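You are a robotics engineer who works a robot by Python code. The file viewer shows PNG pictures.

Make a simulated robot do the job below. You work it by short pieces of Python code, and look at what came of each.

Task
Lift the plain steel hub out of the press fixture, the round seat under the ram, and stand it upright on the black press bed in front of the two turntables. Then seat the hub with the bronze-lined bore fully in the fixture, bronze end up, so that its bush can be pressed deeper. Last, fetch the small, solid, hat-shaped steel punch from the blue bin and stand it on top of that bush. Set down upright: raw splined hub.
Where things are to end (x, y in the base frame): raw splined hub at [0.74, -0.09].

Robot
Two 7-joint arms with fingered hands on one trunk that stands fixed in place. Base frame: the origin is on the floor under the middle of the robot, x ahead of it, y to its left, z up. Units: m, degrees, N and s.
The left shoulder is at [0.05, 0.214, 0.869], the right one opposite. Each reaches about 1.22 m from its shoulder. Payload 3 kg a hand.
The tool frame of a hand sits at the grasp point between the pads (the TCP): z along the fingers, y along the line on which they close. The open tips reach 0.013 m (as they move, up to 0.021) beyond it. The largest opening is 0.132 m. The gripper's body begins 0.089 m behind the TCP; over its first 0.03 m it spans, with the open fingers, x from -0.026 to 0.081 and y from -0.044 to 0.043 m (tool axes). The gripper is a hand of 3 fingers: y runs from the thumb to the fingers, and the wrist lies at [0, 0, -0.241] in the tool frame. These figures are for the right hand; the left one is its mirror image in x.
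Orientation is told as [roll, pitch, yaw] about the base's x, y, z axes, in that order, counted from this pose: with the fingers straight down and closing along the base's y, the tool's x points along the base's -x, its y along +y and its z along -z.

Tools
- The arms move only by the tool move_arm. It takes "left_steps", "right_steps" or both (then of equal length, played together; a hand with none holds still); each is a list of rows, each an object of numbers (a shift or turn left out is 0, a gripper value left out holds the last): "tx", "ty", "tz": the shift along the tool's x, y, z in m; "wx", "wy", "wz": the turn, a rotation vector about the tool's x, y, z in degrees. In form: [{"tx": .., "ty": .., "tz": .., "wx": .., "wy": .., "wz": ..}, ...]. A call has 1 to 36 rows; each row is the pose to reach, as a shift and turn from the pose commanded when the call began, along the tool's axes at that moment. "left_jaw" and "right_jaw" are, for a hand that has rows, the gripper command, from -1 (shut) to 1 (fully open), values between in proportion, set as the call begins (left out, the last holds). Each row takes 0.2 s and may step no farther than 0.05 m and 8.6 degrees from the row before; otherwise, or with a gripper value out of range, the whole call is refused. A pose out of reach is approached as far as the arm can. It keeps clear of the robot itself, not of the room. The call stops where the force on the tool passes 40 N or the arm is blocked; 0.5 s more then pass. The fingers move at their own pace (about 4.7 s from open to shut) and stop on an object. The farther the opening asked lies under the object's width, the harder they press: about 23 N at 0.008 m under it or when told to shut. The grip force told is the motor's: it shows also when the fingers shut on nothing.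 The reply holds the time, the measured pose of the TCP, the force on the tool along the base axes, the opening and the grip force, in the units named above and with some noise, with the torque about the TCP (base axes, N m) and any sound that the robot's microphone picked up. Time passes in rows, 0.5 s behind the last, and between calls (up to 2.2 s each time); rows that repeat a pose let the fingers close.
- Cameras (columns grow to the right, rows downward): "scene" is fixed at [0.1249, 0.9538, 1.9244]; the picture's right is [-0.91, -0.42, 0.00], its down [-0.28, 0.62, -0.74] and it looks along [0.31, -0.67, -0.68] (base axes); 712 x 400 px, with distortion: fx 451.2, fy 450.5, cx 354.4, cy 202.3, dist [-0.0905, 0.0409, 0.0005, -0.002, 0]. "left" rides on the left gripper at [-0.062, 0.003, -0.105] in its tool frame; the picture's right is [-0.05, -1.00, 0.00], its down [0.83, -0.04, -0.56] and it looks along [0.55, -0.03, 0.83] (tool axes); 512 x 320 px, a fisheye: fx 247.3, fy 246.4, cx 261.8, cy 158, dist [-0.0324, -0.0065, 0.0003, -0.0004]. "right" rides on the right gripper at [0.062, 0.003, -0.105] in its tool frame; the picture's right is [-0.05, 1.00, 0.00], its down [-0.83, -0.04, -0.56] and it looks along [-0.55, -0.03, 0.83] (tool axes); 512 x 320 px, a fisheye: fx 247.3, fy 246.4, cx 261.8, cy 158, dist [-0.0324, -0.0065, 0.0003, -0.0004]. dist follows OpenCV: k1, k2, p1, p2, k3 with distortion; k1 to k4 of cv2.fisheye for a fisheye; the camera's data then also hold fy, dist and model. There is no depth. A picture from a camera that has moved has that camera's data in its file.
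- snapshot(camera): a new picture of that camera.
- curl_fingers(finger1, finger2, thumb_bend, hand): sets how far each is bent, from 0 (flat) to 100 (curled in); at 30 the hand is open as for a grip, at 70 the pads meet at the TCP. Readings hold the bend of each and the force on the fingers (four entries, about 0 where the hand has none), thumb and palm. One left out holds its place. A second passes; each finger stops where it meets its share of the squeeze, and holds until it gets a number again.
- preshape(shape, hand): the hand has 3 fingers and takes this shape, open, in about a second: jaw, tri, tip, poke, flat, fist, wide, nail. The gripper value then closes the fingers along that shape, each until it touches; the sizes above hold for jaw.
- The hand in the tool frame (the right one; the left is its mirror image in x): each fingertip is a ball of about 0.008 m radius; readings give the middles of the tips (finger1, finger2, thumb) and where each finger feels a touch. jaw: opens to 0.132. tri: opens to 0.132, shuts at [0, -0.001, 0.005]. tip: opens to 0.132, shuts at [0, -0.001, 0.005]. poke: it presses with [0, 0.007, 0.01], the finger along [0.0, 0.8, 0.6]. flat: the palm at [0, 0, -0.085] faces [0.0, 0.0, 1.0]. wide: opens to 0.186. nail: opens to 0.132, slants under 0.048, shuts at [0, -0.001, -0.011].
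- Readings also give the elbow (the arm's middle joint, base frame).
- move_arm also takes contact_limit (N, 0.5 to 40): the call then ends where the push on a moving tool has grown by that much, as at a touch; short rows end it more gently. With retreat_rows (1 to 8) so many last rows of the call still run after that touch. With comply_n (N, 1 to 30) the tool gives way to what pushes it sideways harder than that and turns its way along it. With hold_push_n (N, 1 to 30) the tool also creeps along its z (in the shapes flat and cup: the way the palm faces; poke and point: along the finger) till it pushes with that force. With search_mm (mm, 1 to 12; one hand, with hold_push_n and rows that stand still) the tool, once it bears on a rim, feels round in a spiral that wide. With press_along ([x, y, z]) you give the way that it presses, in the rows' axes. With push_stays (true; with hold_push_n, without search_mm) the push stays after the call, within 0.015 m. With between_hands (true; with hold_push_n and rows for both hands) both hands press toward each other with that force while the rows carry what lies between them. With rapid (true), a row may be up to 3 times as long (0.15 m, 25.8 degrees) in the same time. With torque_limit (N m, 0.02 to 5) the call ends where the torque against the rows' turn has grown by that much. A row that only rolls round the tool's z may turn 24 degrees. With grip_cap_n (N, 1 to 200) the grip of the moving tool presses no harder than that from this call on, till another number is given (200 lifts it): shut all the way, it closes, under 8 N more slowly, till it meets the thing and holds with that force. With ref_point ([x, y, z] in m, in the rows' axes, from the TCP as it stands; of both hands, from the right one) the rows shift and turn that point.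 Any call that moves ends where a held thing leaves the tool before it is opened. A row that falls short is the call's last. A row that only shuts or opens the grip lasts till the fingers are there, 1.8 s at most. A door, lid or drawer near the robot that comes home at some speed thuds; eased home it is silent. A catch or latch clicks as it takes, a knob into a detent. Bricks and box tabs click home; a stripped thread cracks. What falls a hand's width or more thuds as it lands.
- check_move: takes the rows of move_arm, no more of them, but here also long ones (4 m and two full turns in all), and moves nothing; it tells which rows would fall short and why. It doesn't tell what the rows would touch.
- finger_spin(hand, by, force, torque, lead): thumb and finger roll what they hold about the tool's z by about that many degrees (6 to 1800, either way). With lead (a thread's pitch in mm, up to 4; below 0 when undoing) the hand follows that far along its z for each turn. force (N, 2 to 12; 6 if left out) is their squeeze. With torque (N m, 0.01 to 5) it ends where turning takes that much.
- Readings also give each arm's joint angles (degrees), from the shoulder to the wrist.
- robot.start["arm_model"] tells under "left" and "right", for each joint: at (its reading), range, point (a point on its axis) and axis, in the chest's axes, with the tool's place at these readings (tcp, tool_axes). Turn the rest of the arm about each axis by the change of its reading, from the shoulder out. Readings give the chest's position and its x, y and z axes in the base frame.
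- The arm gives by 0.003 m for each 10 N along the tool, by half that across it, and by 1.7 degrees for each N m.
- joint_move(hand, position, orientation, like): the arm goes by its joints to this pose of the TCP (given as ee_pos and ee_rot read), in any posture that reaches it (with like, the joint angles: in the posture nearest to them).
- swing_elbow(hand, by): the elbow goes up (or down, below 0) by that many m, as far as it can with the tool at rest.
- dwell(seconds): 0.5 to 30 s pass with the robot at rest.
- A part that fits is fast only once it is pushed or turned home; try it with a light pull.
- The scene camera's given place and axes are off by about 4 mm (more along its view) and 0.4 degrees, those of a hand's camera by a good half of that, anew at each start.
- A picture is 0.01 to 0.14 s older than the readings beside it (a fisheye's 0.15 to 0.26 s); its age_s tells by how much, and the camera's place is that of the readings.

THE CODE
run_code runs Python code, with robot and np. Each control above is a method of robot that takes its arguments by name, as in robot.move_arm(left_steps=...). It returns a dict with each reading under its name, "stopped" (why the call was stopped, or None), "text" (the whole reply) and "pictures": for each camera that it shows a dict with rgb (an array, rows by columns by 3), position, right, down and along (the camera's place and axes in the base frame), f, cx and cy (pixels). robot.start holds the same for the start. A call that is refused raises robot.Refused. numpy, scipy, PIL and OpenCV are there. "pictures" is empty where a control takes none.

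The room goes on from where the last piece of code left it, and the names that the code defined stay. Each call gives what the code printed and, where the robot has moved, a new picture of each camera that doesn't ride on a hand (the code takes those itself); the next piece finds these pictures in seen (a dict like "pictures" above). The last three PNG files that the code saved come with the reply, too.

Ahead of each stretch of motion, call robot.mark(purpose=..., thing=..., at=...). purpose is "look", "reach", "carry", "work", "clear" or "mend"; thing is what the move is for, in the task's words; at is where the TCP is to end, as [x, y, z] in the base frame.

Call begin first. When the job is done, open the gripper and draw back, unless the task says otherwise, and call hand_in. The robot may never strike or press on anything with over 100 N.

Request:
begin()

```text
The code runs in /workdir/runs/start0.
t: 0.0
left_ee_pos: [0.4278, 0.0855, 1.2147]
left_ee_rot: [0.0, 0.0, -9.4]
left_force: [-0.6, 0.1, 0.1]
left_wrist_torque: [-0.03, 0.02, 0.01]
left_opening: 0.1321
left_grasp_force: 0.0
left_shape: jaw
left_bend: [30.0, 30.0, 30.0]
left_finger forces: [0.1, 0.0, 0.0, 0.0, 0.1, 0.1]
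left_fingertips: [[-0.0124, 0.0738, 0.0049], [0.0122, 0.074, 0.0047], [0.0, -0.0755, 0.0033]]
left_joint angles: [-16.1, 0.8, -1.5, 18.0, 3.1, 35.3, 97.6]
left_elbow: [0.1863, 0.1577, 1.5042]
right_ee_pos: [0.372, -0.2281, 1.2495]
right_ee_rot: [-0.1, 0.0, -9.5]
right_force: [-0.6, -0.2, 0.4]
right_wrist_torque: [-0.02, 0.01, 0.0]
right_opening: 0.1318
right_grasp_force: 0.2
right_shape: jaw
right_bend: [30.0, 30.0, 30.0]
right_finger forces: [0.1, 0.0, 0.0, 0.0, 0.1, 0.0]
right_fingertips: [[0.0111, 0.0743, 0.0042], [-0.0123, 0.0737, 0.0045], [-0.0004, -0.075, 0.0039]]
right_joint angles: [7.2, -2.5, -2.1, 18.9, 4.6, 37.3, -86.7]
right_elbow: [0.1227, -0.2019, 1.5166]
chest position: [-0.0001, -0.0002, 0.953]
chest axes: [[1.0, 0.0, 0.0], [0.0, 1.0, 0.0], [0.0, 0.0, 1.0]]
at 0 s; pictures: scene
```

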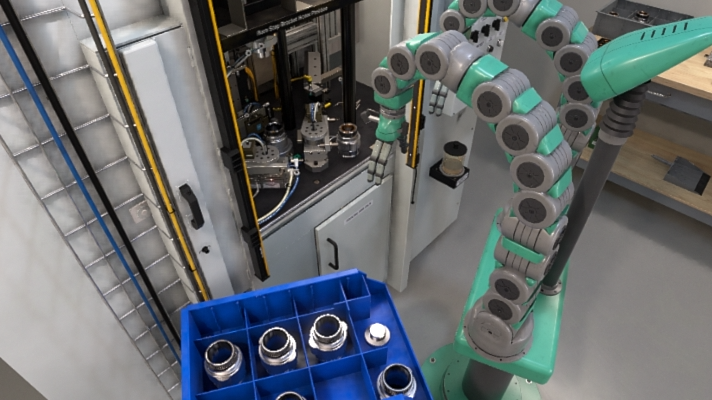

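```python
import cv2, json
from PIL import Image
print(robot.start.keys())
print(robot.start['arm_model'])
print({k:(v if k!='rgb' else v.shape) for k,v in robot.start['pictures']['scene'].items()})
def save(p,name,s=2,box=None):
    im=p['rgb'] if isinstance(p,dict) else p
    im=np.asarray(im).astype(np.uint8)
    if box: im=im[box[1]:box[3],box[0]:box[2]]
    im=cv2.resize(im,None,fx=s,fy=s,interpolation=cv2.INTER_CUBIC)
    Image.fromarray(im).save(name)
S0=robot.start['pictures']['scene']
L0=robot.snapshot(camera='left'); R0=robot.snapshot(camera='right')
print(L0.keys()); print(L0['text'])
L0=L0['pictures']['left'];R0=R0['pictures']['right']
print({k:(v if k!='rgb' else v.shape) for k,v in L0.items()})
save(S0,'s.png',2.5);save(L0,'l.png',2.5);save(R0,'r.png',2.5)
```

```text
dict_keys(['stopped', 'text', 't', 'left_ee_pos', 'left_ee_rot', 'left_force', 'left_wrist_torque', 'left_opening', 'left_grasp_force', 'left_shape', 'left_bend', 'left_finger forces', 'left_fingertips', 'left_joint angles', 'left_elbow', 'right_ee_pos', 'right_ee_rot', 'right_force', 'right_wrist_torque', 'right_opening', 'right_grasp_force', 'right_shape', 'right_bend', 'right_finger forces', 'right_fingertips', 'right_joint angles', 'right_elbow', 'chest position', 'chest axes', 'pictures', 'arm_model'])
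{'left': {'at': [-16.05, 0.75, -1.49, 17.99, 3.09, 35.26, 97.61], 'range': [[-141.0, 141.0], [-24.0, 37.0], [-36.0, 36.0], [-17.0, 37.0], [-164.0, 164.0], [-39.0, 39.0], [-172.0, 172.0]], 'point': [[0.05, 0.2137, -0.085], [0.0529, 0.2129, 0.1515], [0.0581, 0.2094, 0.3029], [0.188, 0.1583, 0.551], [0.2577, 0.1369, 0.5715], [0.4281, 0.0848, 0.5022], [0.4281, 0.0848, 0.4422]], 'axis': [[0.0, 0.0, 1.0], [0.8296, 2.883, 0.0], [-1.9205, 0.5527, 0.0788], [1.1126, 3.8366, 0.2075], [-0.9202, 0.2816, -0.2719], [0.8778, 2.8687, 0.0], [0.0003, -0.0001, 1.0]], 'slides': [False, False, False, False, False, False, False], 'tcp': [0.428, 0.0848, 0.2609], 'tool_axes': [[-0.9866, 0.1634, 0.0003], [0.1634, 0.9866, 0.0], [-0.0003, 0.0001, -1.0]]}, 'right': {'at': [7.22, -2.49, -2.13, 18.89, 4.57, 37.29, -86.65], 'range': [[-141.0, 141.0], [-24.0, 37.0], [-36.0, 36.0], [-17.0, 37.0], [-164.0, 164.0], [-39.0, 39.0], [-172.0, 172.0]], 'point': [[0.05, -0.2138, -0.085], [0.0402, -0.2125, 0.1512], [0.021, -0.2072, 0.3013], [0.1234, -0.2015, 0.5649], [0.1933, -0.209, 0.5931], [0.372, -0.228, 0.5371], [0.372, -0.228, 0.4771]], 'axis': [[0.0, 0.0, -1.0], [0.3771, 2.9762, 0.0], [1.9673, -0.2493, 0.2599], [0.5398, 3.9524, -0.295], [0.9229, -0.0982, 0.3724], [0.3174, 2.9832, 0.0005], [0.0001, 0.0002, -1.0]], 'slides': [False, False, False, False, False, False, False], 'tcp': [0.372, -0.2279, 0.2958], 'tool_axes': [[-0.9865, 0.1637, -0.0001], [0.1637, 0.9865, 0.0002], [0.0001, 0.0002, -1.0]]}}
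{'position': array([0.1249, 0.9538, 1.9244]), 'right': array([-0.9096, -0.4155,  0.    ]), 'down': array([-0.2814,  0.6159, -0.7359]), 'along': array([ 0.3058, -0.6693, -0.6771]), 'f': 451.2, 'cx': 354.4, 'cy': 202.3, 'fy': 450.5, 'dist': array([-0.0905,  0.0409,  0.0005, -0.002 ,  0.    ]), 'model': 'radial', 'age_s': 0.033, 'rgb': (400, 712, 3)}
dict_keys(['stopped', 'text', 'taken', 'pictures'])
taken
{'position': array([0.4882, 0.0778, 1.3206]), 'right': array([-0.1132, -0.9936,  0.001 ]), 'down': array([-0.8254,  0.0946,  0.5566]), 'along': array([-0.5531,  0.0622, -0.8308]), 'f': 247.3, 'cx': 261.8, 'cy': 158.0, 'fy': 246.4, 'dist': array([-0.0324, -0.0065,  0.0003, -0.0004]), 'model': 'fisheye', 'age_s': 0.197, 'rgb': (320, 512, 3)}
at 0 s; pictures: s.png, l.png, r.png
```

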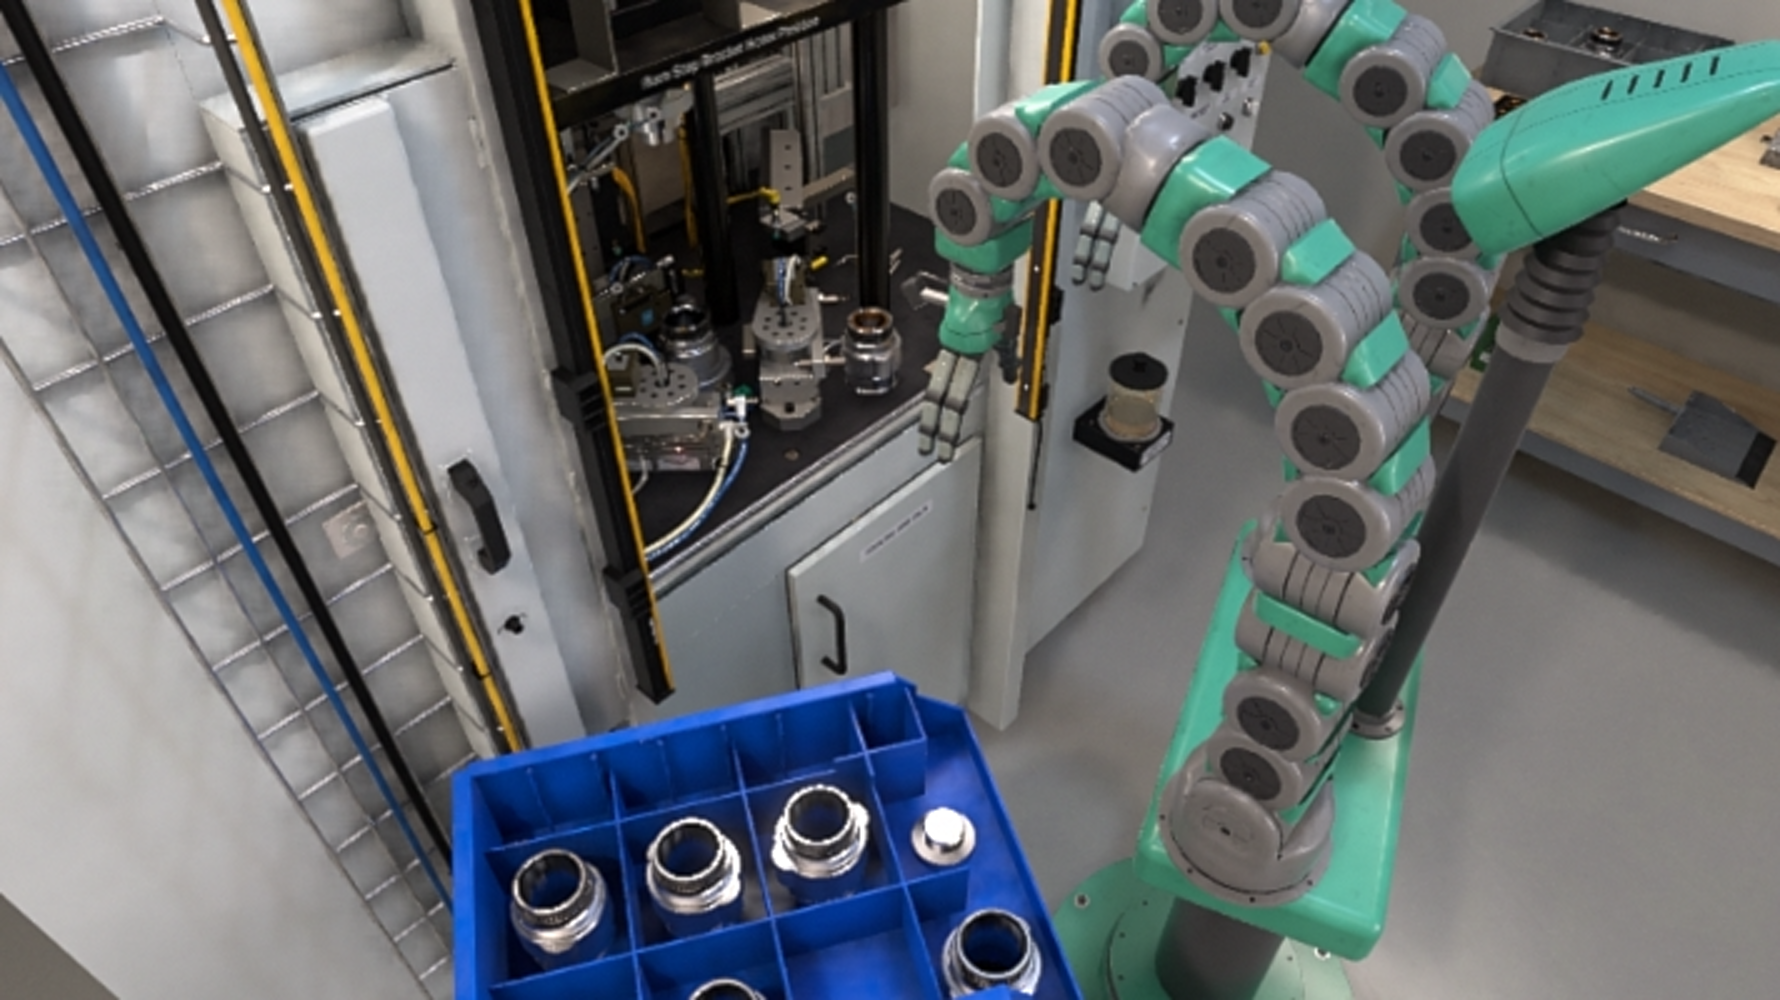

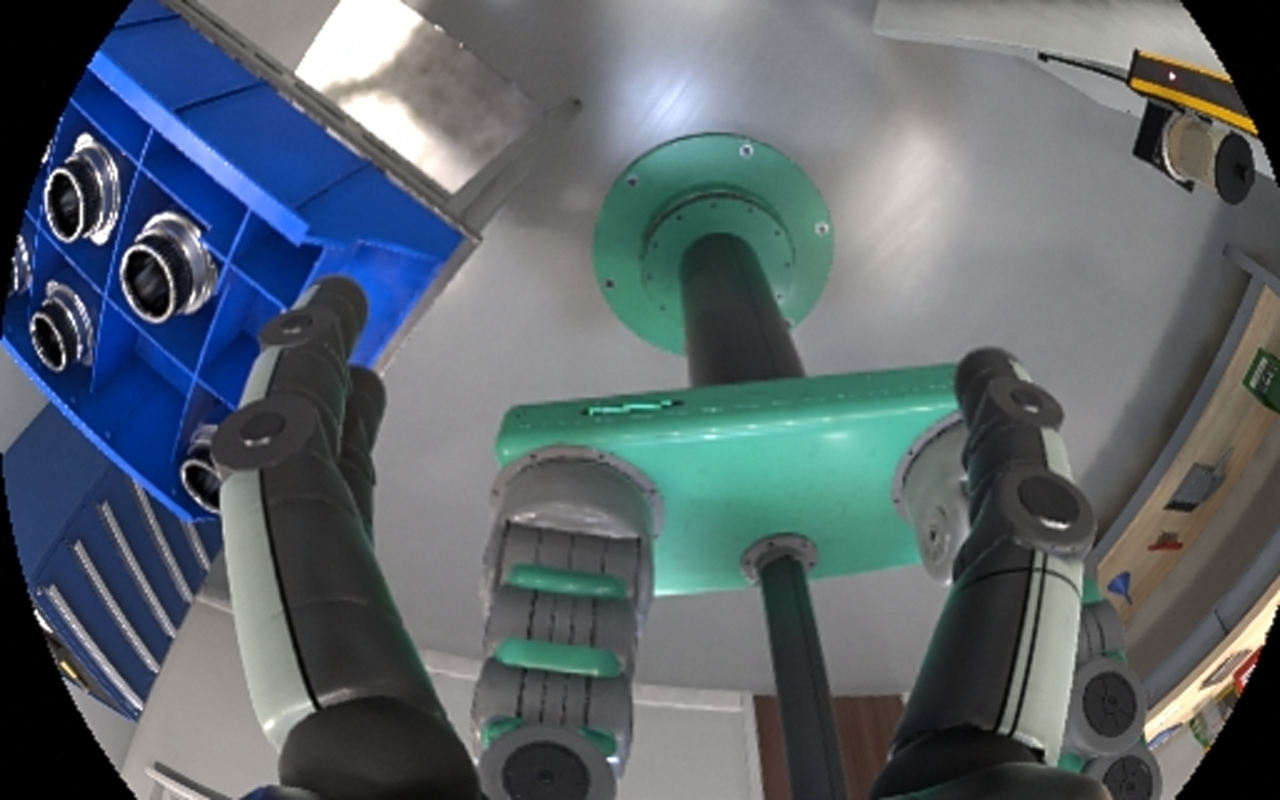

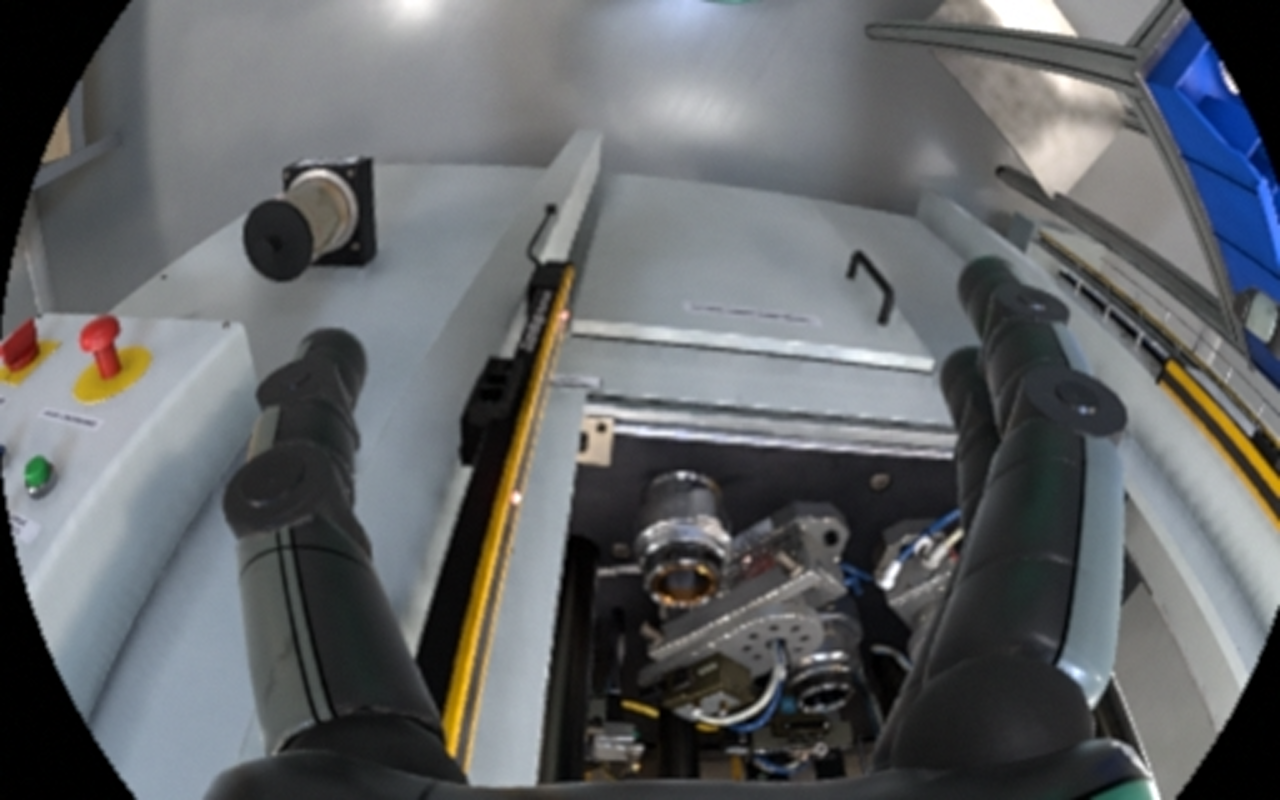

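```python
from scipy.spatial.transform import Rotation as Rot
def K(p): return np.array([[p['f'],0,p['cx']],[0,p.get('fy',p['f']),p['cy']],[0,0,1.]])
def Rc(p):
    M=np.array([p['right'],p['down'],p['along']],float).T
    u,s,vt=np.linalg.svd(M); return u@vt
def ray(p,uv):
    pts=np.array([[uv]],float)
    if p['model']=='fisheye': n=cv2.fisheye.undistortPoints(pts,K(p),np.array(p['dist'],float))[0,0]
    else: n=cv2.undistortPoints(pts,K(p),np.array(p['dist'],float))[0,0]
    d=Rc(p)@np.array([n[0],n[1],1.]); return np.array(p['position'],float),d/np.linalg.norm(d)
def proj(p,X):
    X=np.atleast_2d(np.array(X,float)); Xc=(X-p['position'])@Rc(p)
    if p['model']=='fisheye':
        r=np.hypot(Xc[:,0],Xc[:,1]); th=np.arctan2(r,Xc[:,2]); k=p['dist']
        td=th*(1+k[0]*th**2+k[1]*th**4+k[2]*th**6+k[3]*th**8)
        return np.c_[p['cx']+p['f']*td*Xc[:,0]/np.maximum(r,1e-9),p['cy']+p['fy']*td*Xc[:,1]/np.maximum(r,1e-9)]
    return cv2.projectPoints(Xc,np.zeros(3),np.zeros(3),K(p),np.array(p['dist'],float))[0][:,0]
def tri(*obs):
    A=np.zeros((3,3));b=np.zeros(3);rs=[]
    for p,uv in obs:
        o,d=ray(p,uv);M=np.eye(3)-np.outer(d,d);A+=M;b+=M@o;rs.append((o,M))
    X=np.linalg.solve(A,b); return X.round(4),[round(float(np.linalg.norm(M@(X-o))),4) for o,M in rs]
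def onz(p,uv,z):
    o,d=ray(p,uv); return (o+d*(z-o[2])/d[2]).round(4)
def avg(cam,n=8):
    ps=[robot.snapshot(camera=cam)['pictures'][cam] for i in range(n)]
    p=dict(ps[-1]); p['rgb']=np.mean([q['rgb'].astype(float) for q in ps],0)
    for k in ['position','right','down','along']: p[k]=np.mean([q[k] for q in ps],0)
    return p
def zoom(p,name,box,s=8,gamma=0.7,grid=10,pts=None,lines=None):
    im=np.asarray(p['rgb']).astype(np.float32)[box[1]:box[3],box[0]:box[2]]
    im=cv2.resize(im,None,fx=s,fy=s,interpolation=cv2.INTER_CUBIC)
    im=np.ascontiguousarray((255*(np.clip(im,0,255)/255)**gamma).astype(np.uint8))
    f=lambda u,v:(int(round((u-box[0]+.5)*s-.5)),int(round((v-box[1]+.5)*s-.5)))
    if grid:
        for u in range((box[0]//grid+1)*grid,box[2],grid):
            x=f(u,0)[0]; cv2.line(im,(x,0),(x,8),(255,255,0),1); cv2.putText(im,str(u),(x-12,20),0,0.4,(255,255,0),1)
            for v in range((box[1]//grid+1)*grid,box[3],grid): cv2.circle(im,f(u,v),1,(0,255,255),-1)
        for v in range((box[1]//grid+1)*grid,box[3],grid):
            y=f(0,v)[1]; cv2.line(im,(0,y),(8,y),(255,255,0),1); cv2.putText(im,str(v),(10,y+4),0,0.4,(255,255,0),1)
    if pts is not None:
        for u,v in pts: cv2.circle(im,f(u,v),1,(255,0,0),-1)
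    Image.fromarray(im).save(name)
S0=avg('scene');R0=avg('right');L0=avg('left')
zoom(S0,'a.png',(220,70,390,210),7)
zoom(R0,'b.png',(215,150,400,320),6)
zoom(S0,'c.png',(190,0,440,130),5)
print({k:v for k,v in R0.items() if k!='rgb'})
```

```text
{'position': array([ 0.3111, -0.2136,  1.3536]), 'right': array([0.2143, 0.9768, 0.0011]), 'down': array([ 0.8123, -0.1788,  0.5553]), 'along': array([ 0.5425, -0.1182, -0.8317]), 'f': 247.3, 'cx': 261.8, 'cy': 158.0, 'fy': 246.4, 'dist': array([-0.0324, -0.0065,  0.0003, -0.0004]), 'model': 'fisheye', 'age_s': 0.21}
at 0 s; pictures: a.png, b.png, c.png
```

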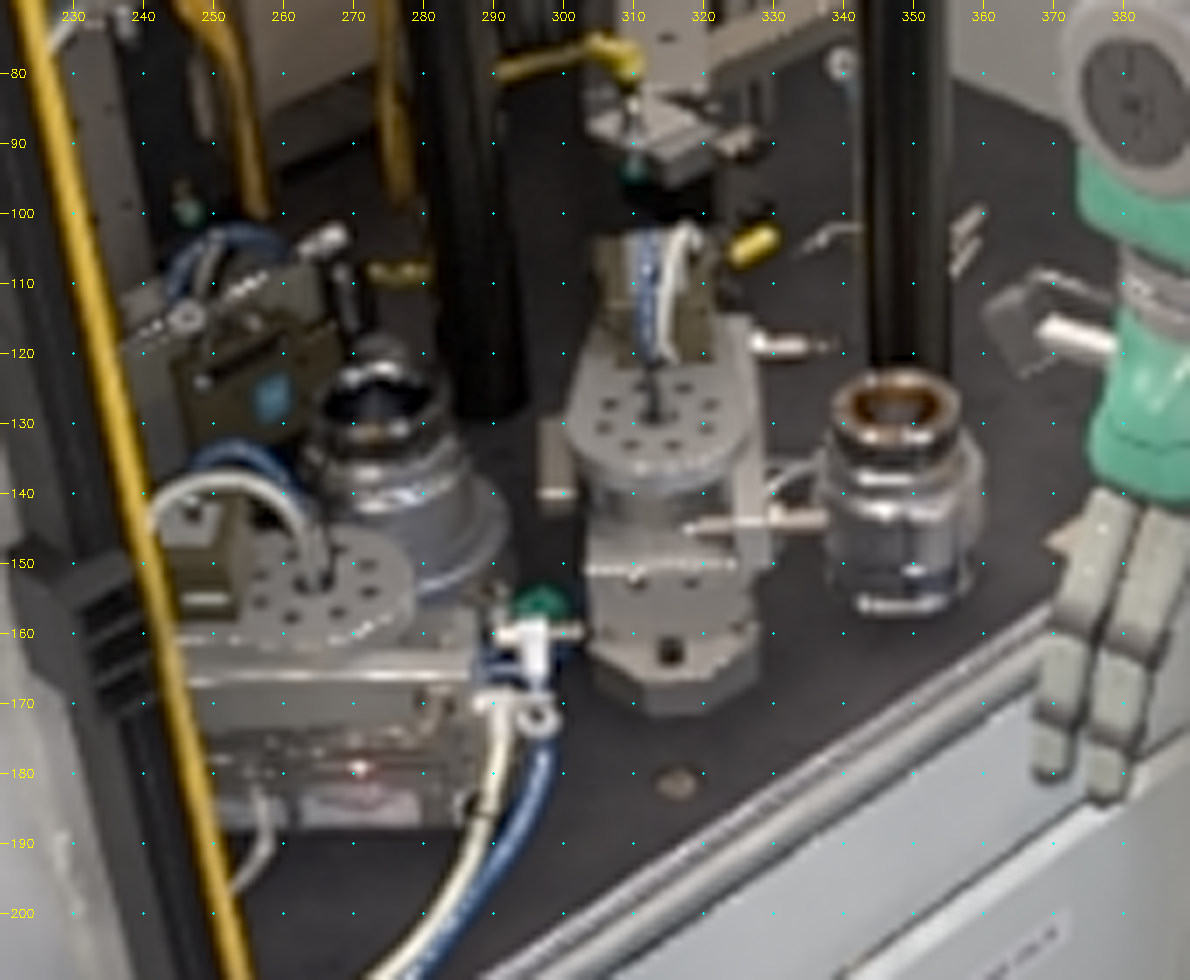

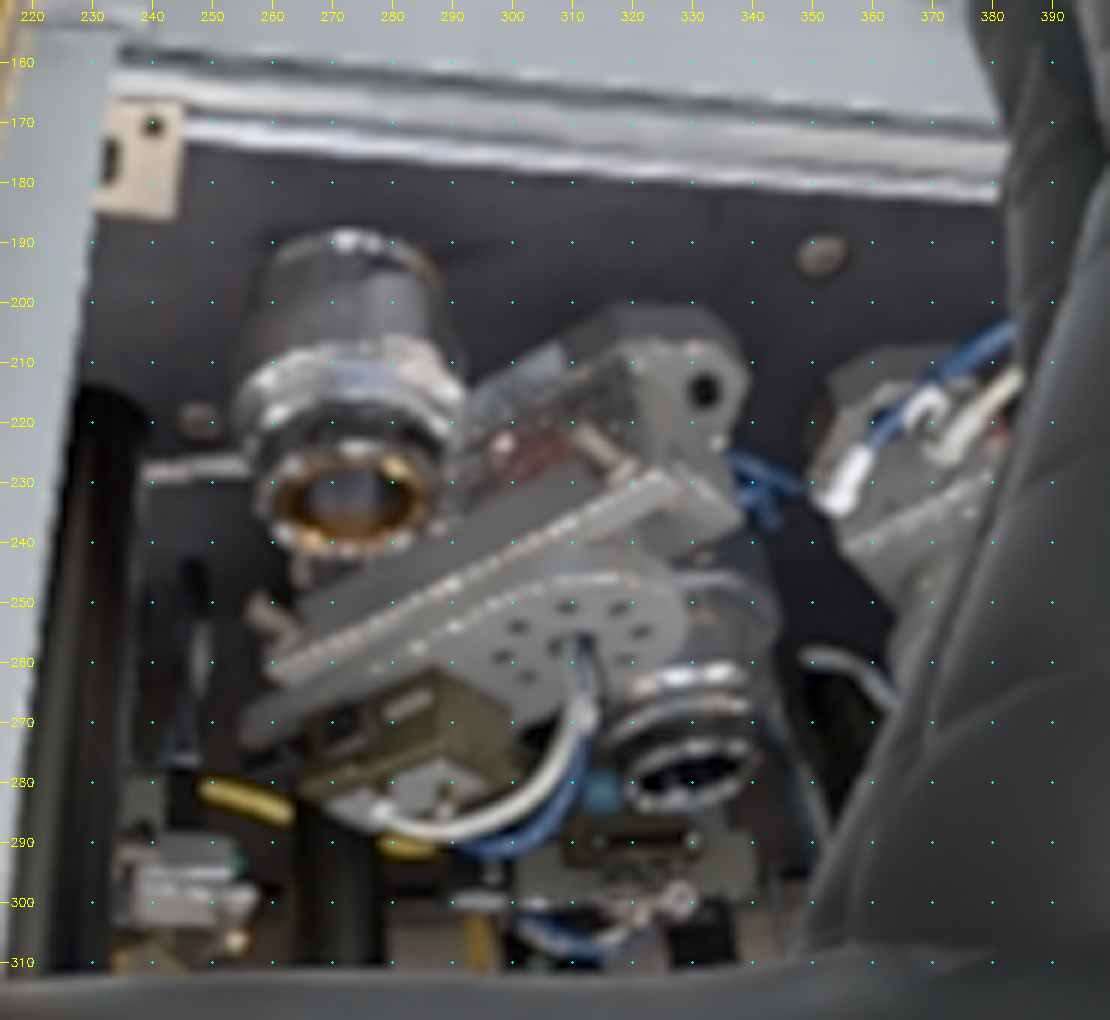

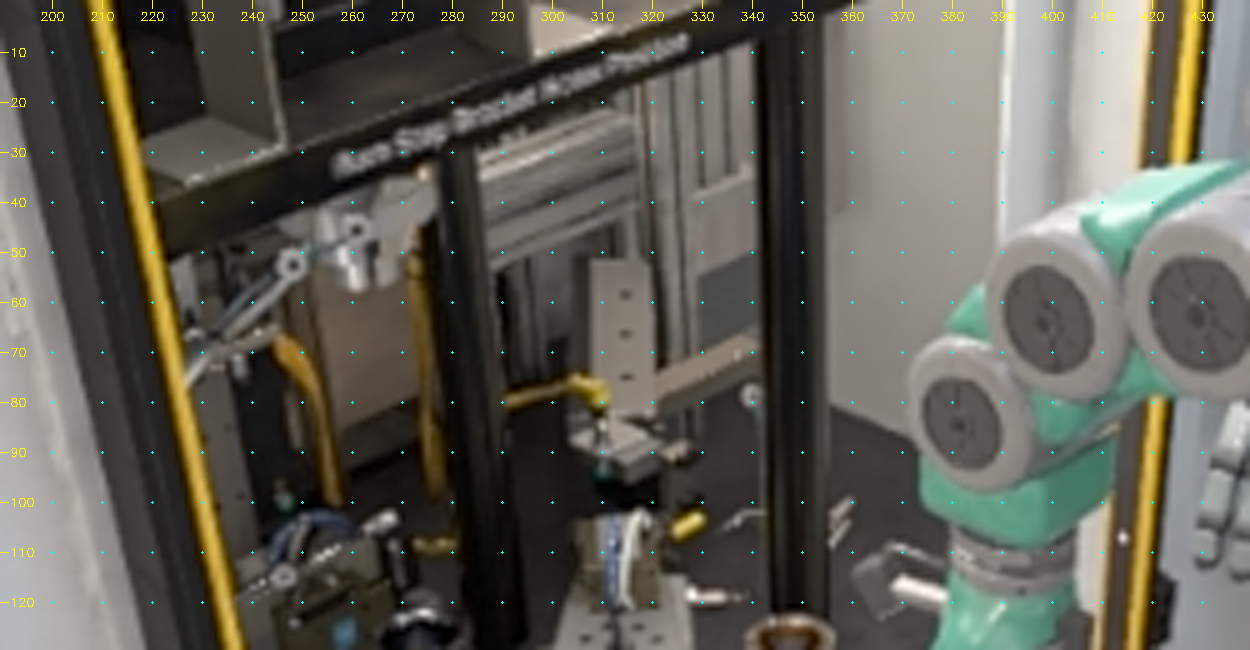

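```python
for n,a,b in [('bronze top',(347.5,127.5),(273,233)),('raw top',(273.5,126.5),(329.5,279)),('bed bolt',(316.3,181.5),(351.5,192)),('tt1 hole',(315.3,162.7),(332,215)),('tt1 centre',(313.3,128.7),(310.5,256.5)),('blue label',(258.5,126.5),(315,281.5)),('yellow',(327,104.5),(256,283)),('fitting',(296,162),(356,229)),('ring',(296.5,171.5),(368.5,218)),('ring2',(246.3,115),(328,299.5)),('hosetop',(317,103),(285,288))]:
    print(n,tri((S0,a),(R0,b)))
zoom(S0,'a.png',(170,260,440,400),5)
zoom(L0,'b.png',(0,0,220,220),5)
```

```text
bronze top (array([ 0.7137, -0.2781,  1.0297]), [0.0023, 0.0023])
raw top (array([ 0.9507, -0.1622,  1.0406]), [0.0009, 0.0009])
bed bolt (array([ 0.7417, -0.0801,  0.9203]), [0.0008, 0.0008])
tt1 hole (array([ 0.7754, -0.1385,  0.9516]), [0.0001, 0.0001])
tt1 centre (array([ 0.8139, -0.2077,  1.0393]), [0.0023, 0.0023])
blue label (array([ 1.0488, -0.2014,  0.9916]), [0.0006, 0.0006])
yellow (array([ 0.8275, -0.3382,  1.0754]), [0.0077, 0.0077])
fitting (array([ 0.8174, -0.0814,  0.9803]), [0.0008, 0.0008])
ring (array([ 0.796 , -0.0463,  0.9711]), [0.0009, 0.0009])
ring2 (array([ 1.069 , -0.1681,  1.0568]), [0.0004, 0.0004])
hosetop (array([ 0.8314, -0.2742,  1.1046]), [0.0011, 0.0011])
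at 0 s; pictures: a.png, b.png
```

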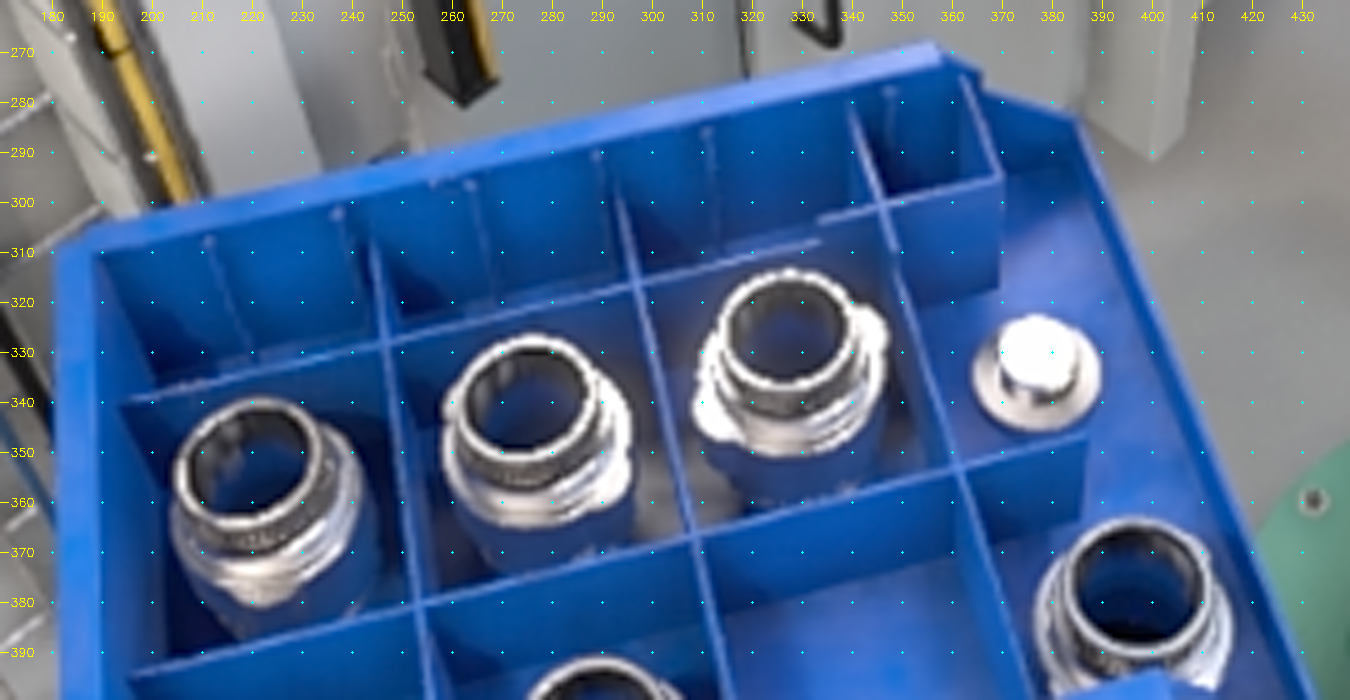

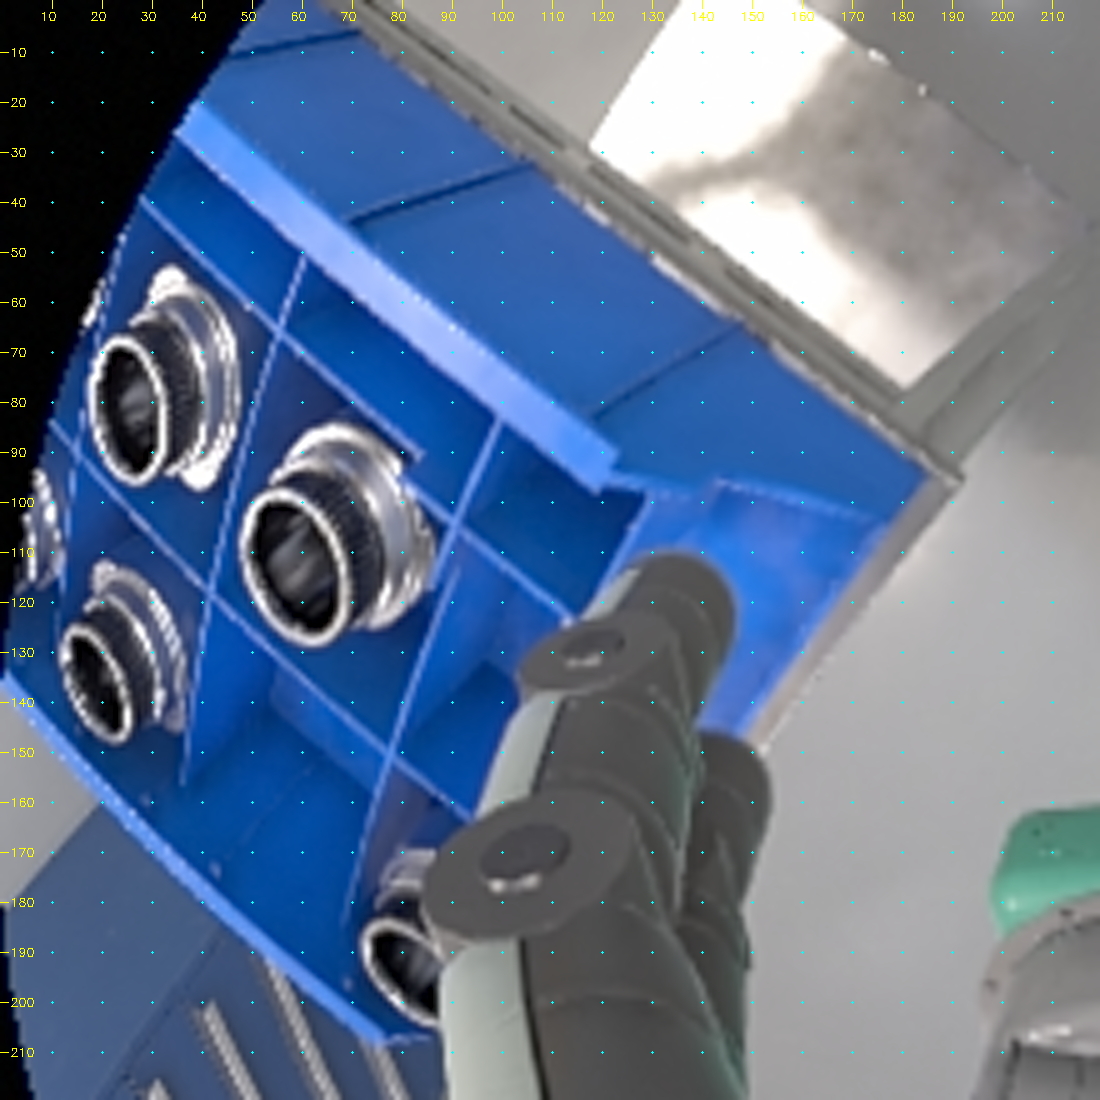

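```python
for n,a,b in [('hub3',(327.3,325),(59,113)),('hub2',(275.3,339),(25.5,81.5)),('corner',(358,272),(119,98)),('div x1',(346.5,300.5),(92,105)),('div x2',(361,353.5),(78,150)),('div x3',(296.5,316.5),(56,66)),('div x4',(308,367),(42,119)),('div end',(369.5,294.5),(115,124)),('front corner',(385,284),(143,96))]:
    print(n,tri((S0,a),(L0,b)))
zoom(R0,'a.png',(0,0,512,320),3,grid=20)
zoom(S0,'b.png',(160,0,480,300),4,grid=20)
```

```text
hub3 (array([0.4201, 0.457 , 1.0065]), [0.0009, 0.0009])
hub2 (array([0.5112, 0.5395, 1.0061]), [0.0007, 0.0007])
corner (array([0.4159, 0.2937, 1.0197]), [0.0004, 0.0004])
div x1 (array([0.412 , 0.3709, 0.9981]), [0.0004, 0.0004])
div x2 (array([0.3249, 0.4774, 0.9797]), [0.0008, 0.0008])
div x3 (array([0.5066, 0.453 , 0.9802]), [0.0017, 0.0017])
div x4 (array([0.4171, 0.5577, 0.9816]), [0.0019, 0.0019])
div end (array([0.3683, 0.3329, 1.0002]), [0.001, 0.001])
front corner (array([0.3739, 0.2732, 0.9691]), [0.0239, 0.0239])
at 0 s; pictures: a.png, b.png
```

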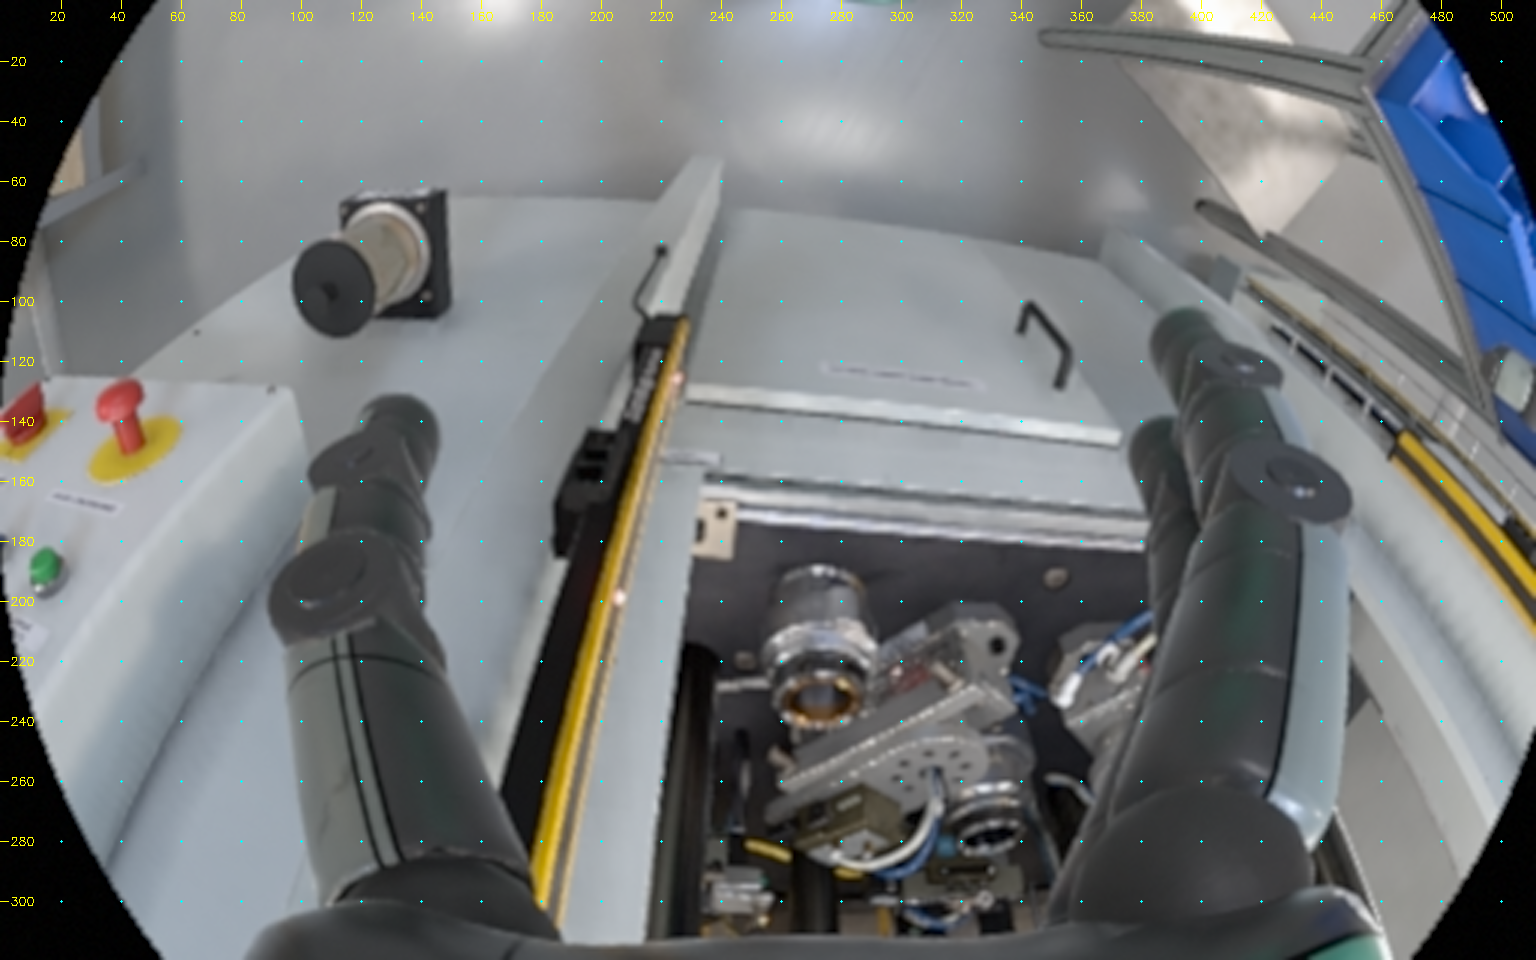

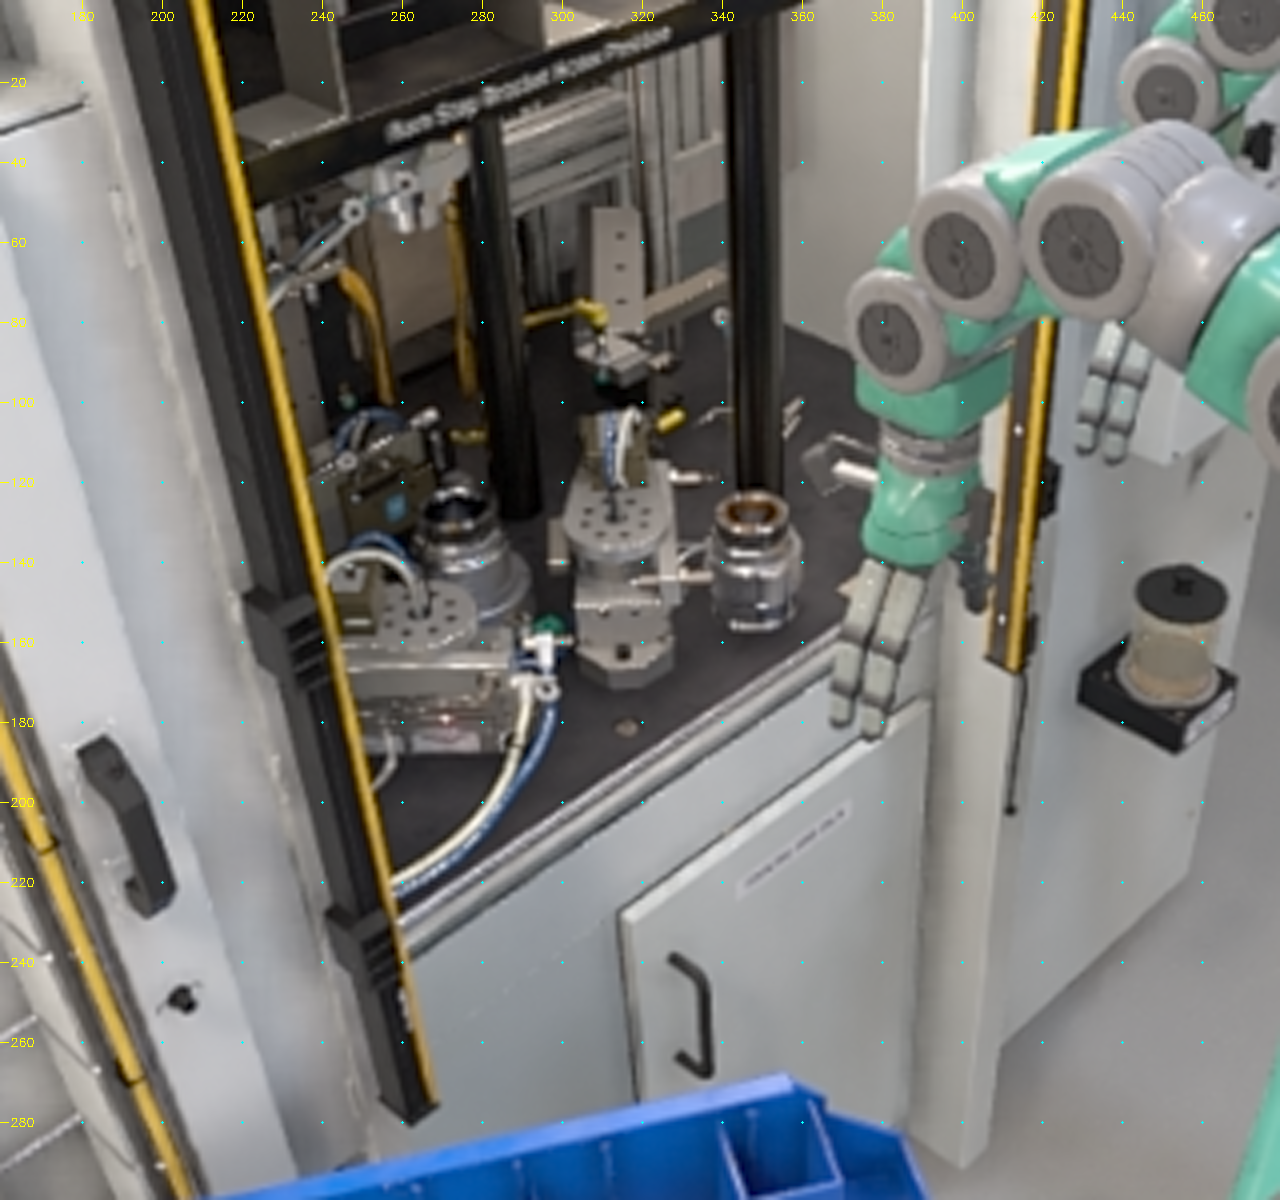

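```python
zb=0.92
print('bed edge S',[onz(S0,u,zb) for u in [(288,209),(330,180.5),(368,156)]])
print('bed edge R',[onz(R0,u,zb) for u in [(250,174),(310,178.5),(378,183)]])
print('led1',tri((S0,(410,154)),(R0,(225,125.5))),'led2',tri((S0,(414,107)),(R0,(206,198.5))))
print('curtain bottom R',tri((S0,(413,167)),(R0,(227,106))))
print('left curtain bottom',tri((S0,(268,275)),(R0,(467,146))))
print('col front',onz(R0,(232,216),zb),'col back',onz(S0,(289,126),zb))
print('bronze base',onz(S0,(348,157),zb),onz(R0,(274,188),zb))
# ram
for z in [1.1,1.2,1.25,1.3,1.35]: print(z,proj(S0,[0.9507,-0.1622,z]))
for z in [1.3,1.35,1.4,1.45,1.5]: print(z,[onz(S0,u,z) for u in [(223,50),(280,29),(342,7)]], onz(S0,(348,6),z))
print('tt2',onz(S0,(264.5,152.5),1.039))
print('tt2 hose',onz(S0,(252,138),1.10))
print('punch',[onz(S0,(377,335),z) for z in (0.9,0.91,0.92)], tri((S0,(377,335)),(R0,(493,29))))
```

```text
bed edge S [array([0.7608, 0.0795, 0.92  ]), array([ 0.702 , -0.1057,  0.92  ]), array([ 0.6381, -0.2909,  0.92  ])]
bed edge R [array([ 0.63  , -0.3098,  0.92  ]), array([ 0.6724, -0.1803,  0.92  ]), array([ 0.7298, -0.0081,  0.92  ])]
led1 (array([ 0.4867, -0.3194,  0.957 ]), [0.0001, 0.0001]) led2 (array([ 0.4876, -0.3185,  1.1493]), [0.0016, 0.0016])
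curtain bottom R (array([ 0.4698, -0.3176,  0.9043]), [0.0, 0.0])
left curtain bottom (array([0.6922, 0.3191, 0.8956]), [0.0047, 0.0047])
col front [ 0.7538 -0.389   0.92  ] col back [ 1.0091 -0.3448  0.92  ]
bronze base [ 0.7028 -0.2544  0.92  ] [ 0.6817 -0.2656  0.92  ]
1.1 [[271.58520914 112.32601852]]
1.2 [[268.01774243  86.42264343]]
1.25 [[266.13271906  72.64922384]]
1.3 [[264.17526777  58.28755125]]
1.35 [[262.14115361  43.30427769]]
1.3 [array([ 1.113 , -0.1622,  1.3   ]), array([ 1.0342, -0.3927,  1.3   ]), array([ 0.9302, -0.6916,  1.3   ])] [ 0.9134 -0.7122  1.3   ]
1.35 [array([ 1.0339, -0.0728,  1.35  ]), array([ 0.9614, -0.2849,  1.35  ]), array([ 0.8657, -0.5598,  1.35  ])] [ 0.8503 -0.5788  1.35  ]
1.4 [array([0.9548, 0.0165, 1.4   ]), array([ 0.8885, -0.177 ,  1.4   ]), array([ 0.8012, -0.4281,  1.4   ])] [ 0.7871 -0.4454  1.4   ]
1.45 [array([0.8756, 0.1059, 1.45  ]), array([ 0.8157, -0.0692,  1.45  ]), array([ 0.7367, -0.2963,  1.45  ])] [ 0.724 -0.312  1.45 ]
1.5 [array([0.7965, 0.1953, 1.5   ]), array([0.7429, 0.0386, 1.5   ]), array([ 0.6722, -0.1645,  1.5   ])] [ 0.6608 -0.1785  1.5   ]
tt2 [ 0.8964 -0.0196  1.039 ]
tt2 hose [ 0.9236 -0.0026  1.1   ]
punch [array([0.3264, 0.3732, 0.9   ]), array([0.3245, 0.3789, 0.91  ]), array([0.3225, 0.3845, 0.92  ])] (array([0.3333, 0.3781, 0.9089]), [0.0084, 0.0084])
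at 0 s; pictures: none, as the robot has not moved
```

```python
from scipy.spatial.transform import Slerp
from scipy.ndimage import gaussian_filter1d
B0=np.diag([-1.,1,-1])
def RM(rpy): return Rot.from_euler('xyz',rpy,degrees=True).as_matrix()@B0
def RPY(R): return Rot.from_matrix(R@B0).as_euler('xyz',degrees=True)
cmd={'p':np.array([0.428,0.085,1.2142]),'R':RM([0,0,-9.4])}
def torows(poses):
    rows=[]
    for p,R in poses:
        t=cmd['R'].T@(np.array(p)-cmd['p']); w=Rot.from_matrix(cmd['R'].T@R).as_rotvec(degrees=True)
        rows.append(dict(zip(['tx','ty','tz','wx','wy','wz'],map(float,[*t,*w]))))
    return rows
def plan(wps,v=0.15,w=28,blend=0.015,nmin=2):
    P=[cmd['p']]+[np.array(a,float) for a,b in wps]; Rs=[cmd['R']]
    for a,b in wps: Rs.append(Rs[-1] if b is None else (RM(b) if np.ndim(b)==1 else b))
    T=[0]
    for i in range(1,len(P)):
        T.append(T[-1]+max(np.linalg.norm(P[i]-P[i-1])/v,np.degrees(Rot.from_matrix(Rs[i-1].T@Rs[i]).magnitude())/w,1e-4))
    N=1000; ts=np.linspace(0,T[-1],N)
    X=np.array([np.interp(ts,T,np.array(P)[:,k]) for k in range(3)]).T
    W=(Rot.from_matrix(Rs[0]).inv()*Slerp(T,Rot.from_matrix(Rs))(np.clip(ts,0,T[-1]))).as_rotvec()
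    Y=np.c_[X,W]
    if len(wps)>1 and blend>0:
        sg=min(blend/v/T[-1]*N,N/5)
        Yp=np.r_[2*Y[0]-Y[:0:-1],Y,2*Y[-1]-Y[-2::-1]]
        Y=gaussian_filter1d(Yp,sg,axis=0)[N-1:2*N-1]
    n=int(min(36,max(nmin,np.ceil(T[-1]/0.2)+2)))
    sp=np.minimum(1,np.minimum(np.arange(1,n+1),np.arange(n,0,-1))/3.); s=np.cumsum(sp)/sp.sum()
    out=[]
    for q in s:
        y=np.array([np.interp(q*(N-1),np.arange(N),Y[:,k]) for k in range(6)])
        out.append((y[:3],Rs[0]@Rot.from_rotvec(y[3:]).as_matrix()))
    return out
def brief(r):
    print('stopped:',r['stopped'],'t',r['t'])
    for k in r:
        if k.startswith('left_') or 'sound' in k: print('  ',k,r[k])
last=None
def go(wps,v=0.15,w=28,blend=0.015,hold=0,nmin=2,**kw):
    global last
    poses=plan(wps,v,w,blend,nmin); poses+= [poses[-1]]*hold
    r=robot.move_arm(left_steps=torows(poses),**kw); last=r
    if r['stopped'] or 'hold_push_n' in kw or 'comply_n' in kw:
        cmd['p']=np.array(r['left_ee_pos'],float); cmd['R']=RM(r['left_ee_rot'])
    else: cmd['p'],cmd['R']=poses[-1]
    brief(r); print('   cmd',cmd['p'].round(4),RPY(cmd['R']).round(1)); return r
def chk(wps):
    r=robot.check_move(left_steps=torows([(a,RM(b)) for a,b in wps])); print(r['text'])
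YAW=-18.3; ex=np.array([np.cos(np.radians(YAW)),np.sin(np.radians(YAW)),0]); ey=np.array([-ex[1],ex[0],0]); ez=np.array([0,0,1.])
F=np.array([0.9507,-0.1622,0])
def pf(X): X=np.array(X)-F; return np.array([X@ex,X@ey,X[2]]).round(4)
def bf(a,b,z): return F+a*ex+b*ey+z*ez
for pit in (-45,-55):
    o=[0,pit,YAW]
    chk([(bf(-0.16,0,1.17),o),(bf(0,0,1.03),o),(bf(0,0,1.12),o),([0.74,-0.09,1.15],o),([0.74,-0.09,1.015],o),([0.714,-0.278,1.10],o),([0.714,-0.278,1.015],o),([0.714,-0.278,1.16],o),(bf(0,0,1.12),o),(bf(-0.3,0,1.15),o),([0.325,0.379,1.1],[0,pit,40]),([0.325,0.379,0.93],[0,pit,40])])
for n,a,b in [('plate corner',(303.5,151),(338,237)),('plate corner2',(324.5,150),(325,229))]:
    X=tri((S0,a),(R0,b));print(n,X,pf(X[0]))
print(pf([0.74,-0.09,0.92]),pf([0.7137,-0.2781,1.03]),pf([0.7754,-0.1385,0.9516]),pf([0.8174,-0.0814,0.98]),pf([0.796,-0.0463,0.97]))
```

```text
left hand would fall short: row 3, 6, 7, 8, 9, 11, 12 (row 3: the arm can't take that pose from this posture; short by 0.068 m and 0.0 degrees; no clear posture reaches the last pose from here)
left fingertips at the last pose, as now bent (base frame): [[0.287, 0.443, 0.935], [0.274, 0.432, 0.918], [0.375, 0.323, 0.928]]
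left hand would fall short: row 6, 7, 8, 11, 12 (row 6: the arm would meet the other arm; short by 0.052 m and 0.0 degrees; no clear posture reaches the last pose from here)
left fingertips at the last pose, as now bent (base frame): [[0.286, 0.443, 0.937], [0.275, 0.434, 0.918], [0.376, 0.323, 0.928]]
plate corner (array([ 0.8155, -0.1321,  0.994 ]), [0.0005, 0.0005]) [-0.1378 -0.0139  0.994 ]
plate corner2 (array([ 0.7524, -0.1641,  1.0026]), [0.0054, 0.0054]) [-0.1877 -0.0641  1.0026]
[-0.2227  0.0024  0.92  ] [-0.1886 -0.1845  1.03  ] [-0.1739 -0.0325  0.9516] [-0.1519  0.0349  0.98  ] [-0.1833  0.0615  0.97  ]
at 0 s; pictures: scene
```

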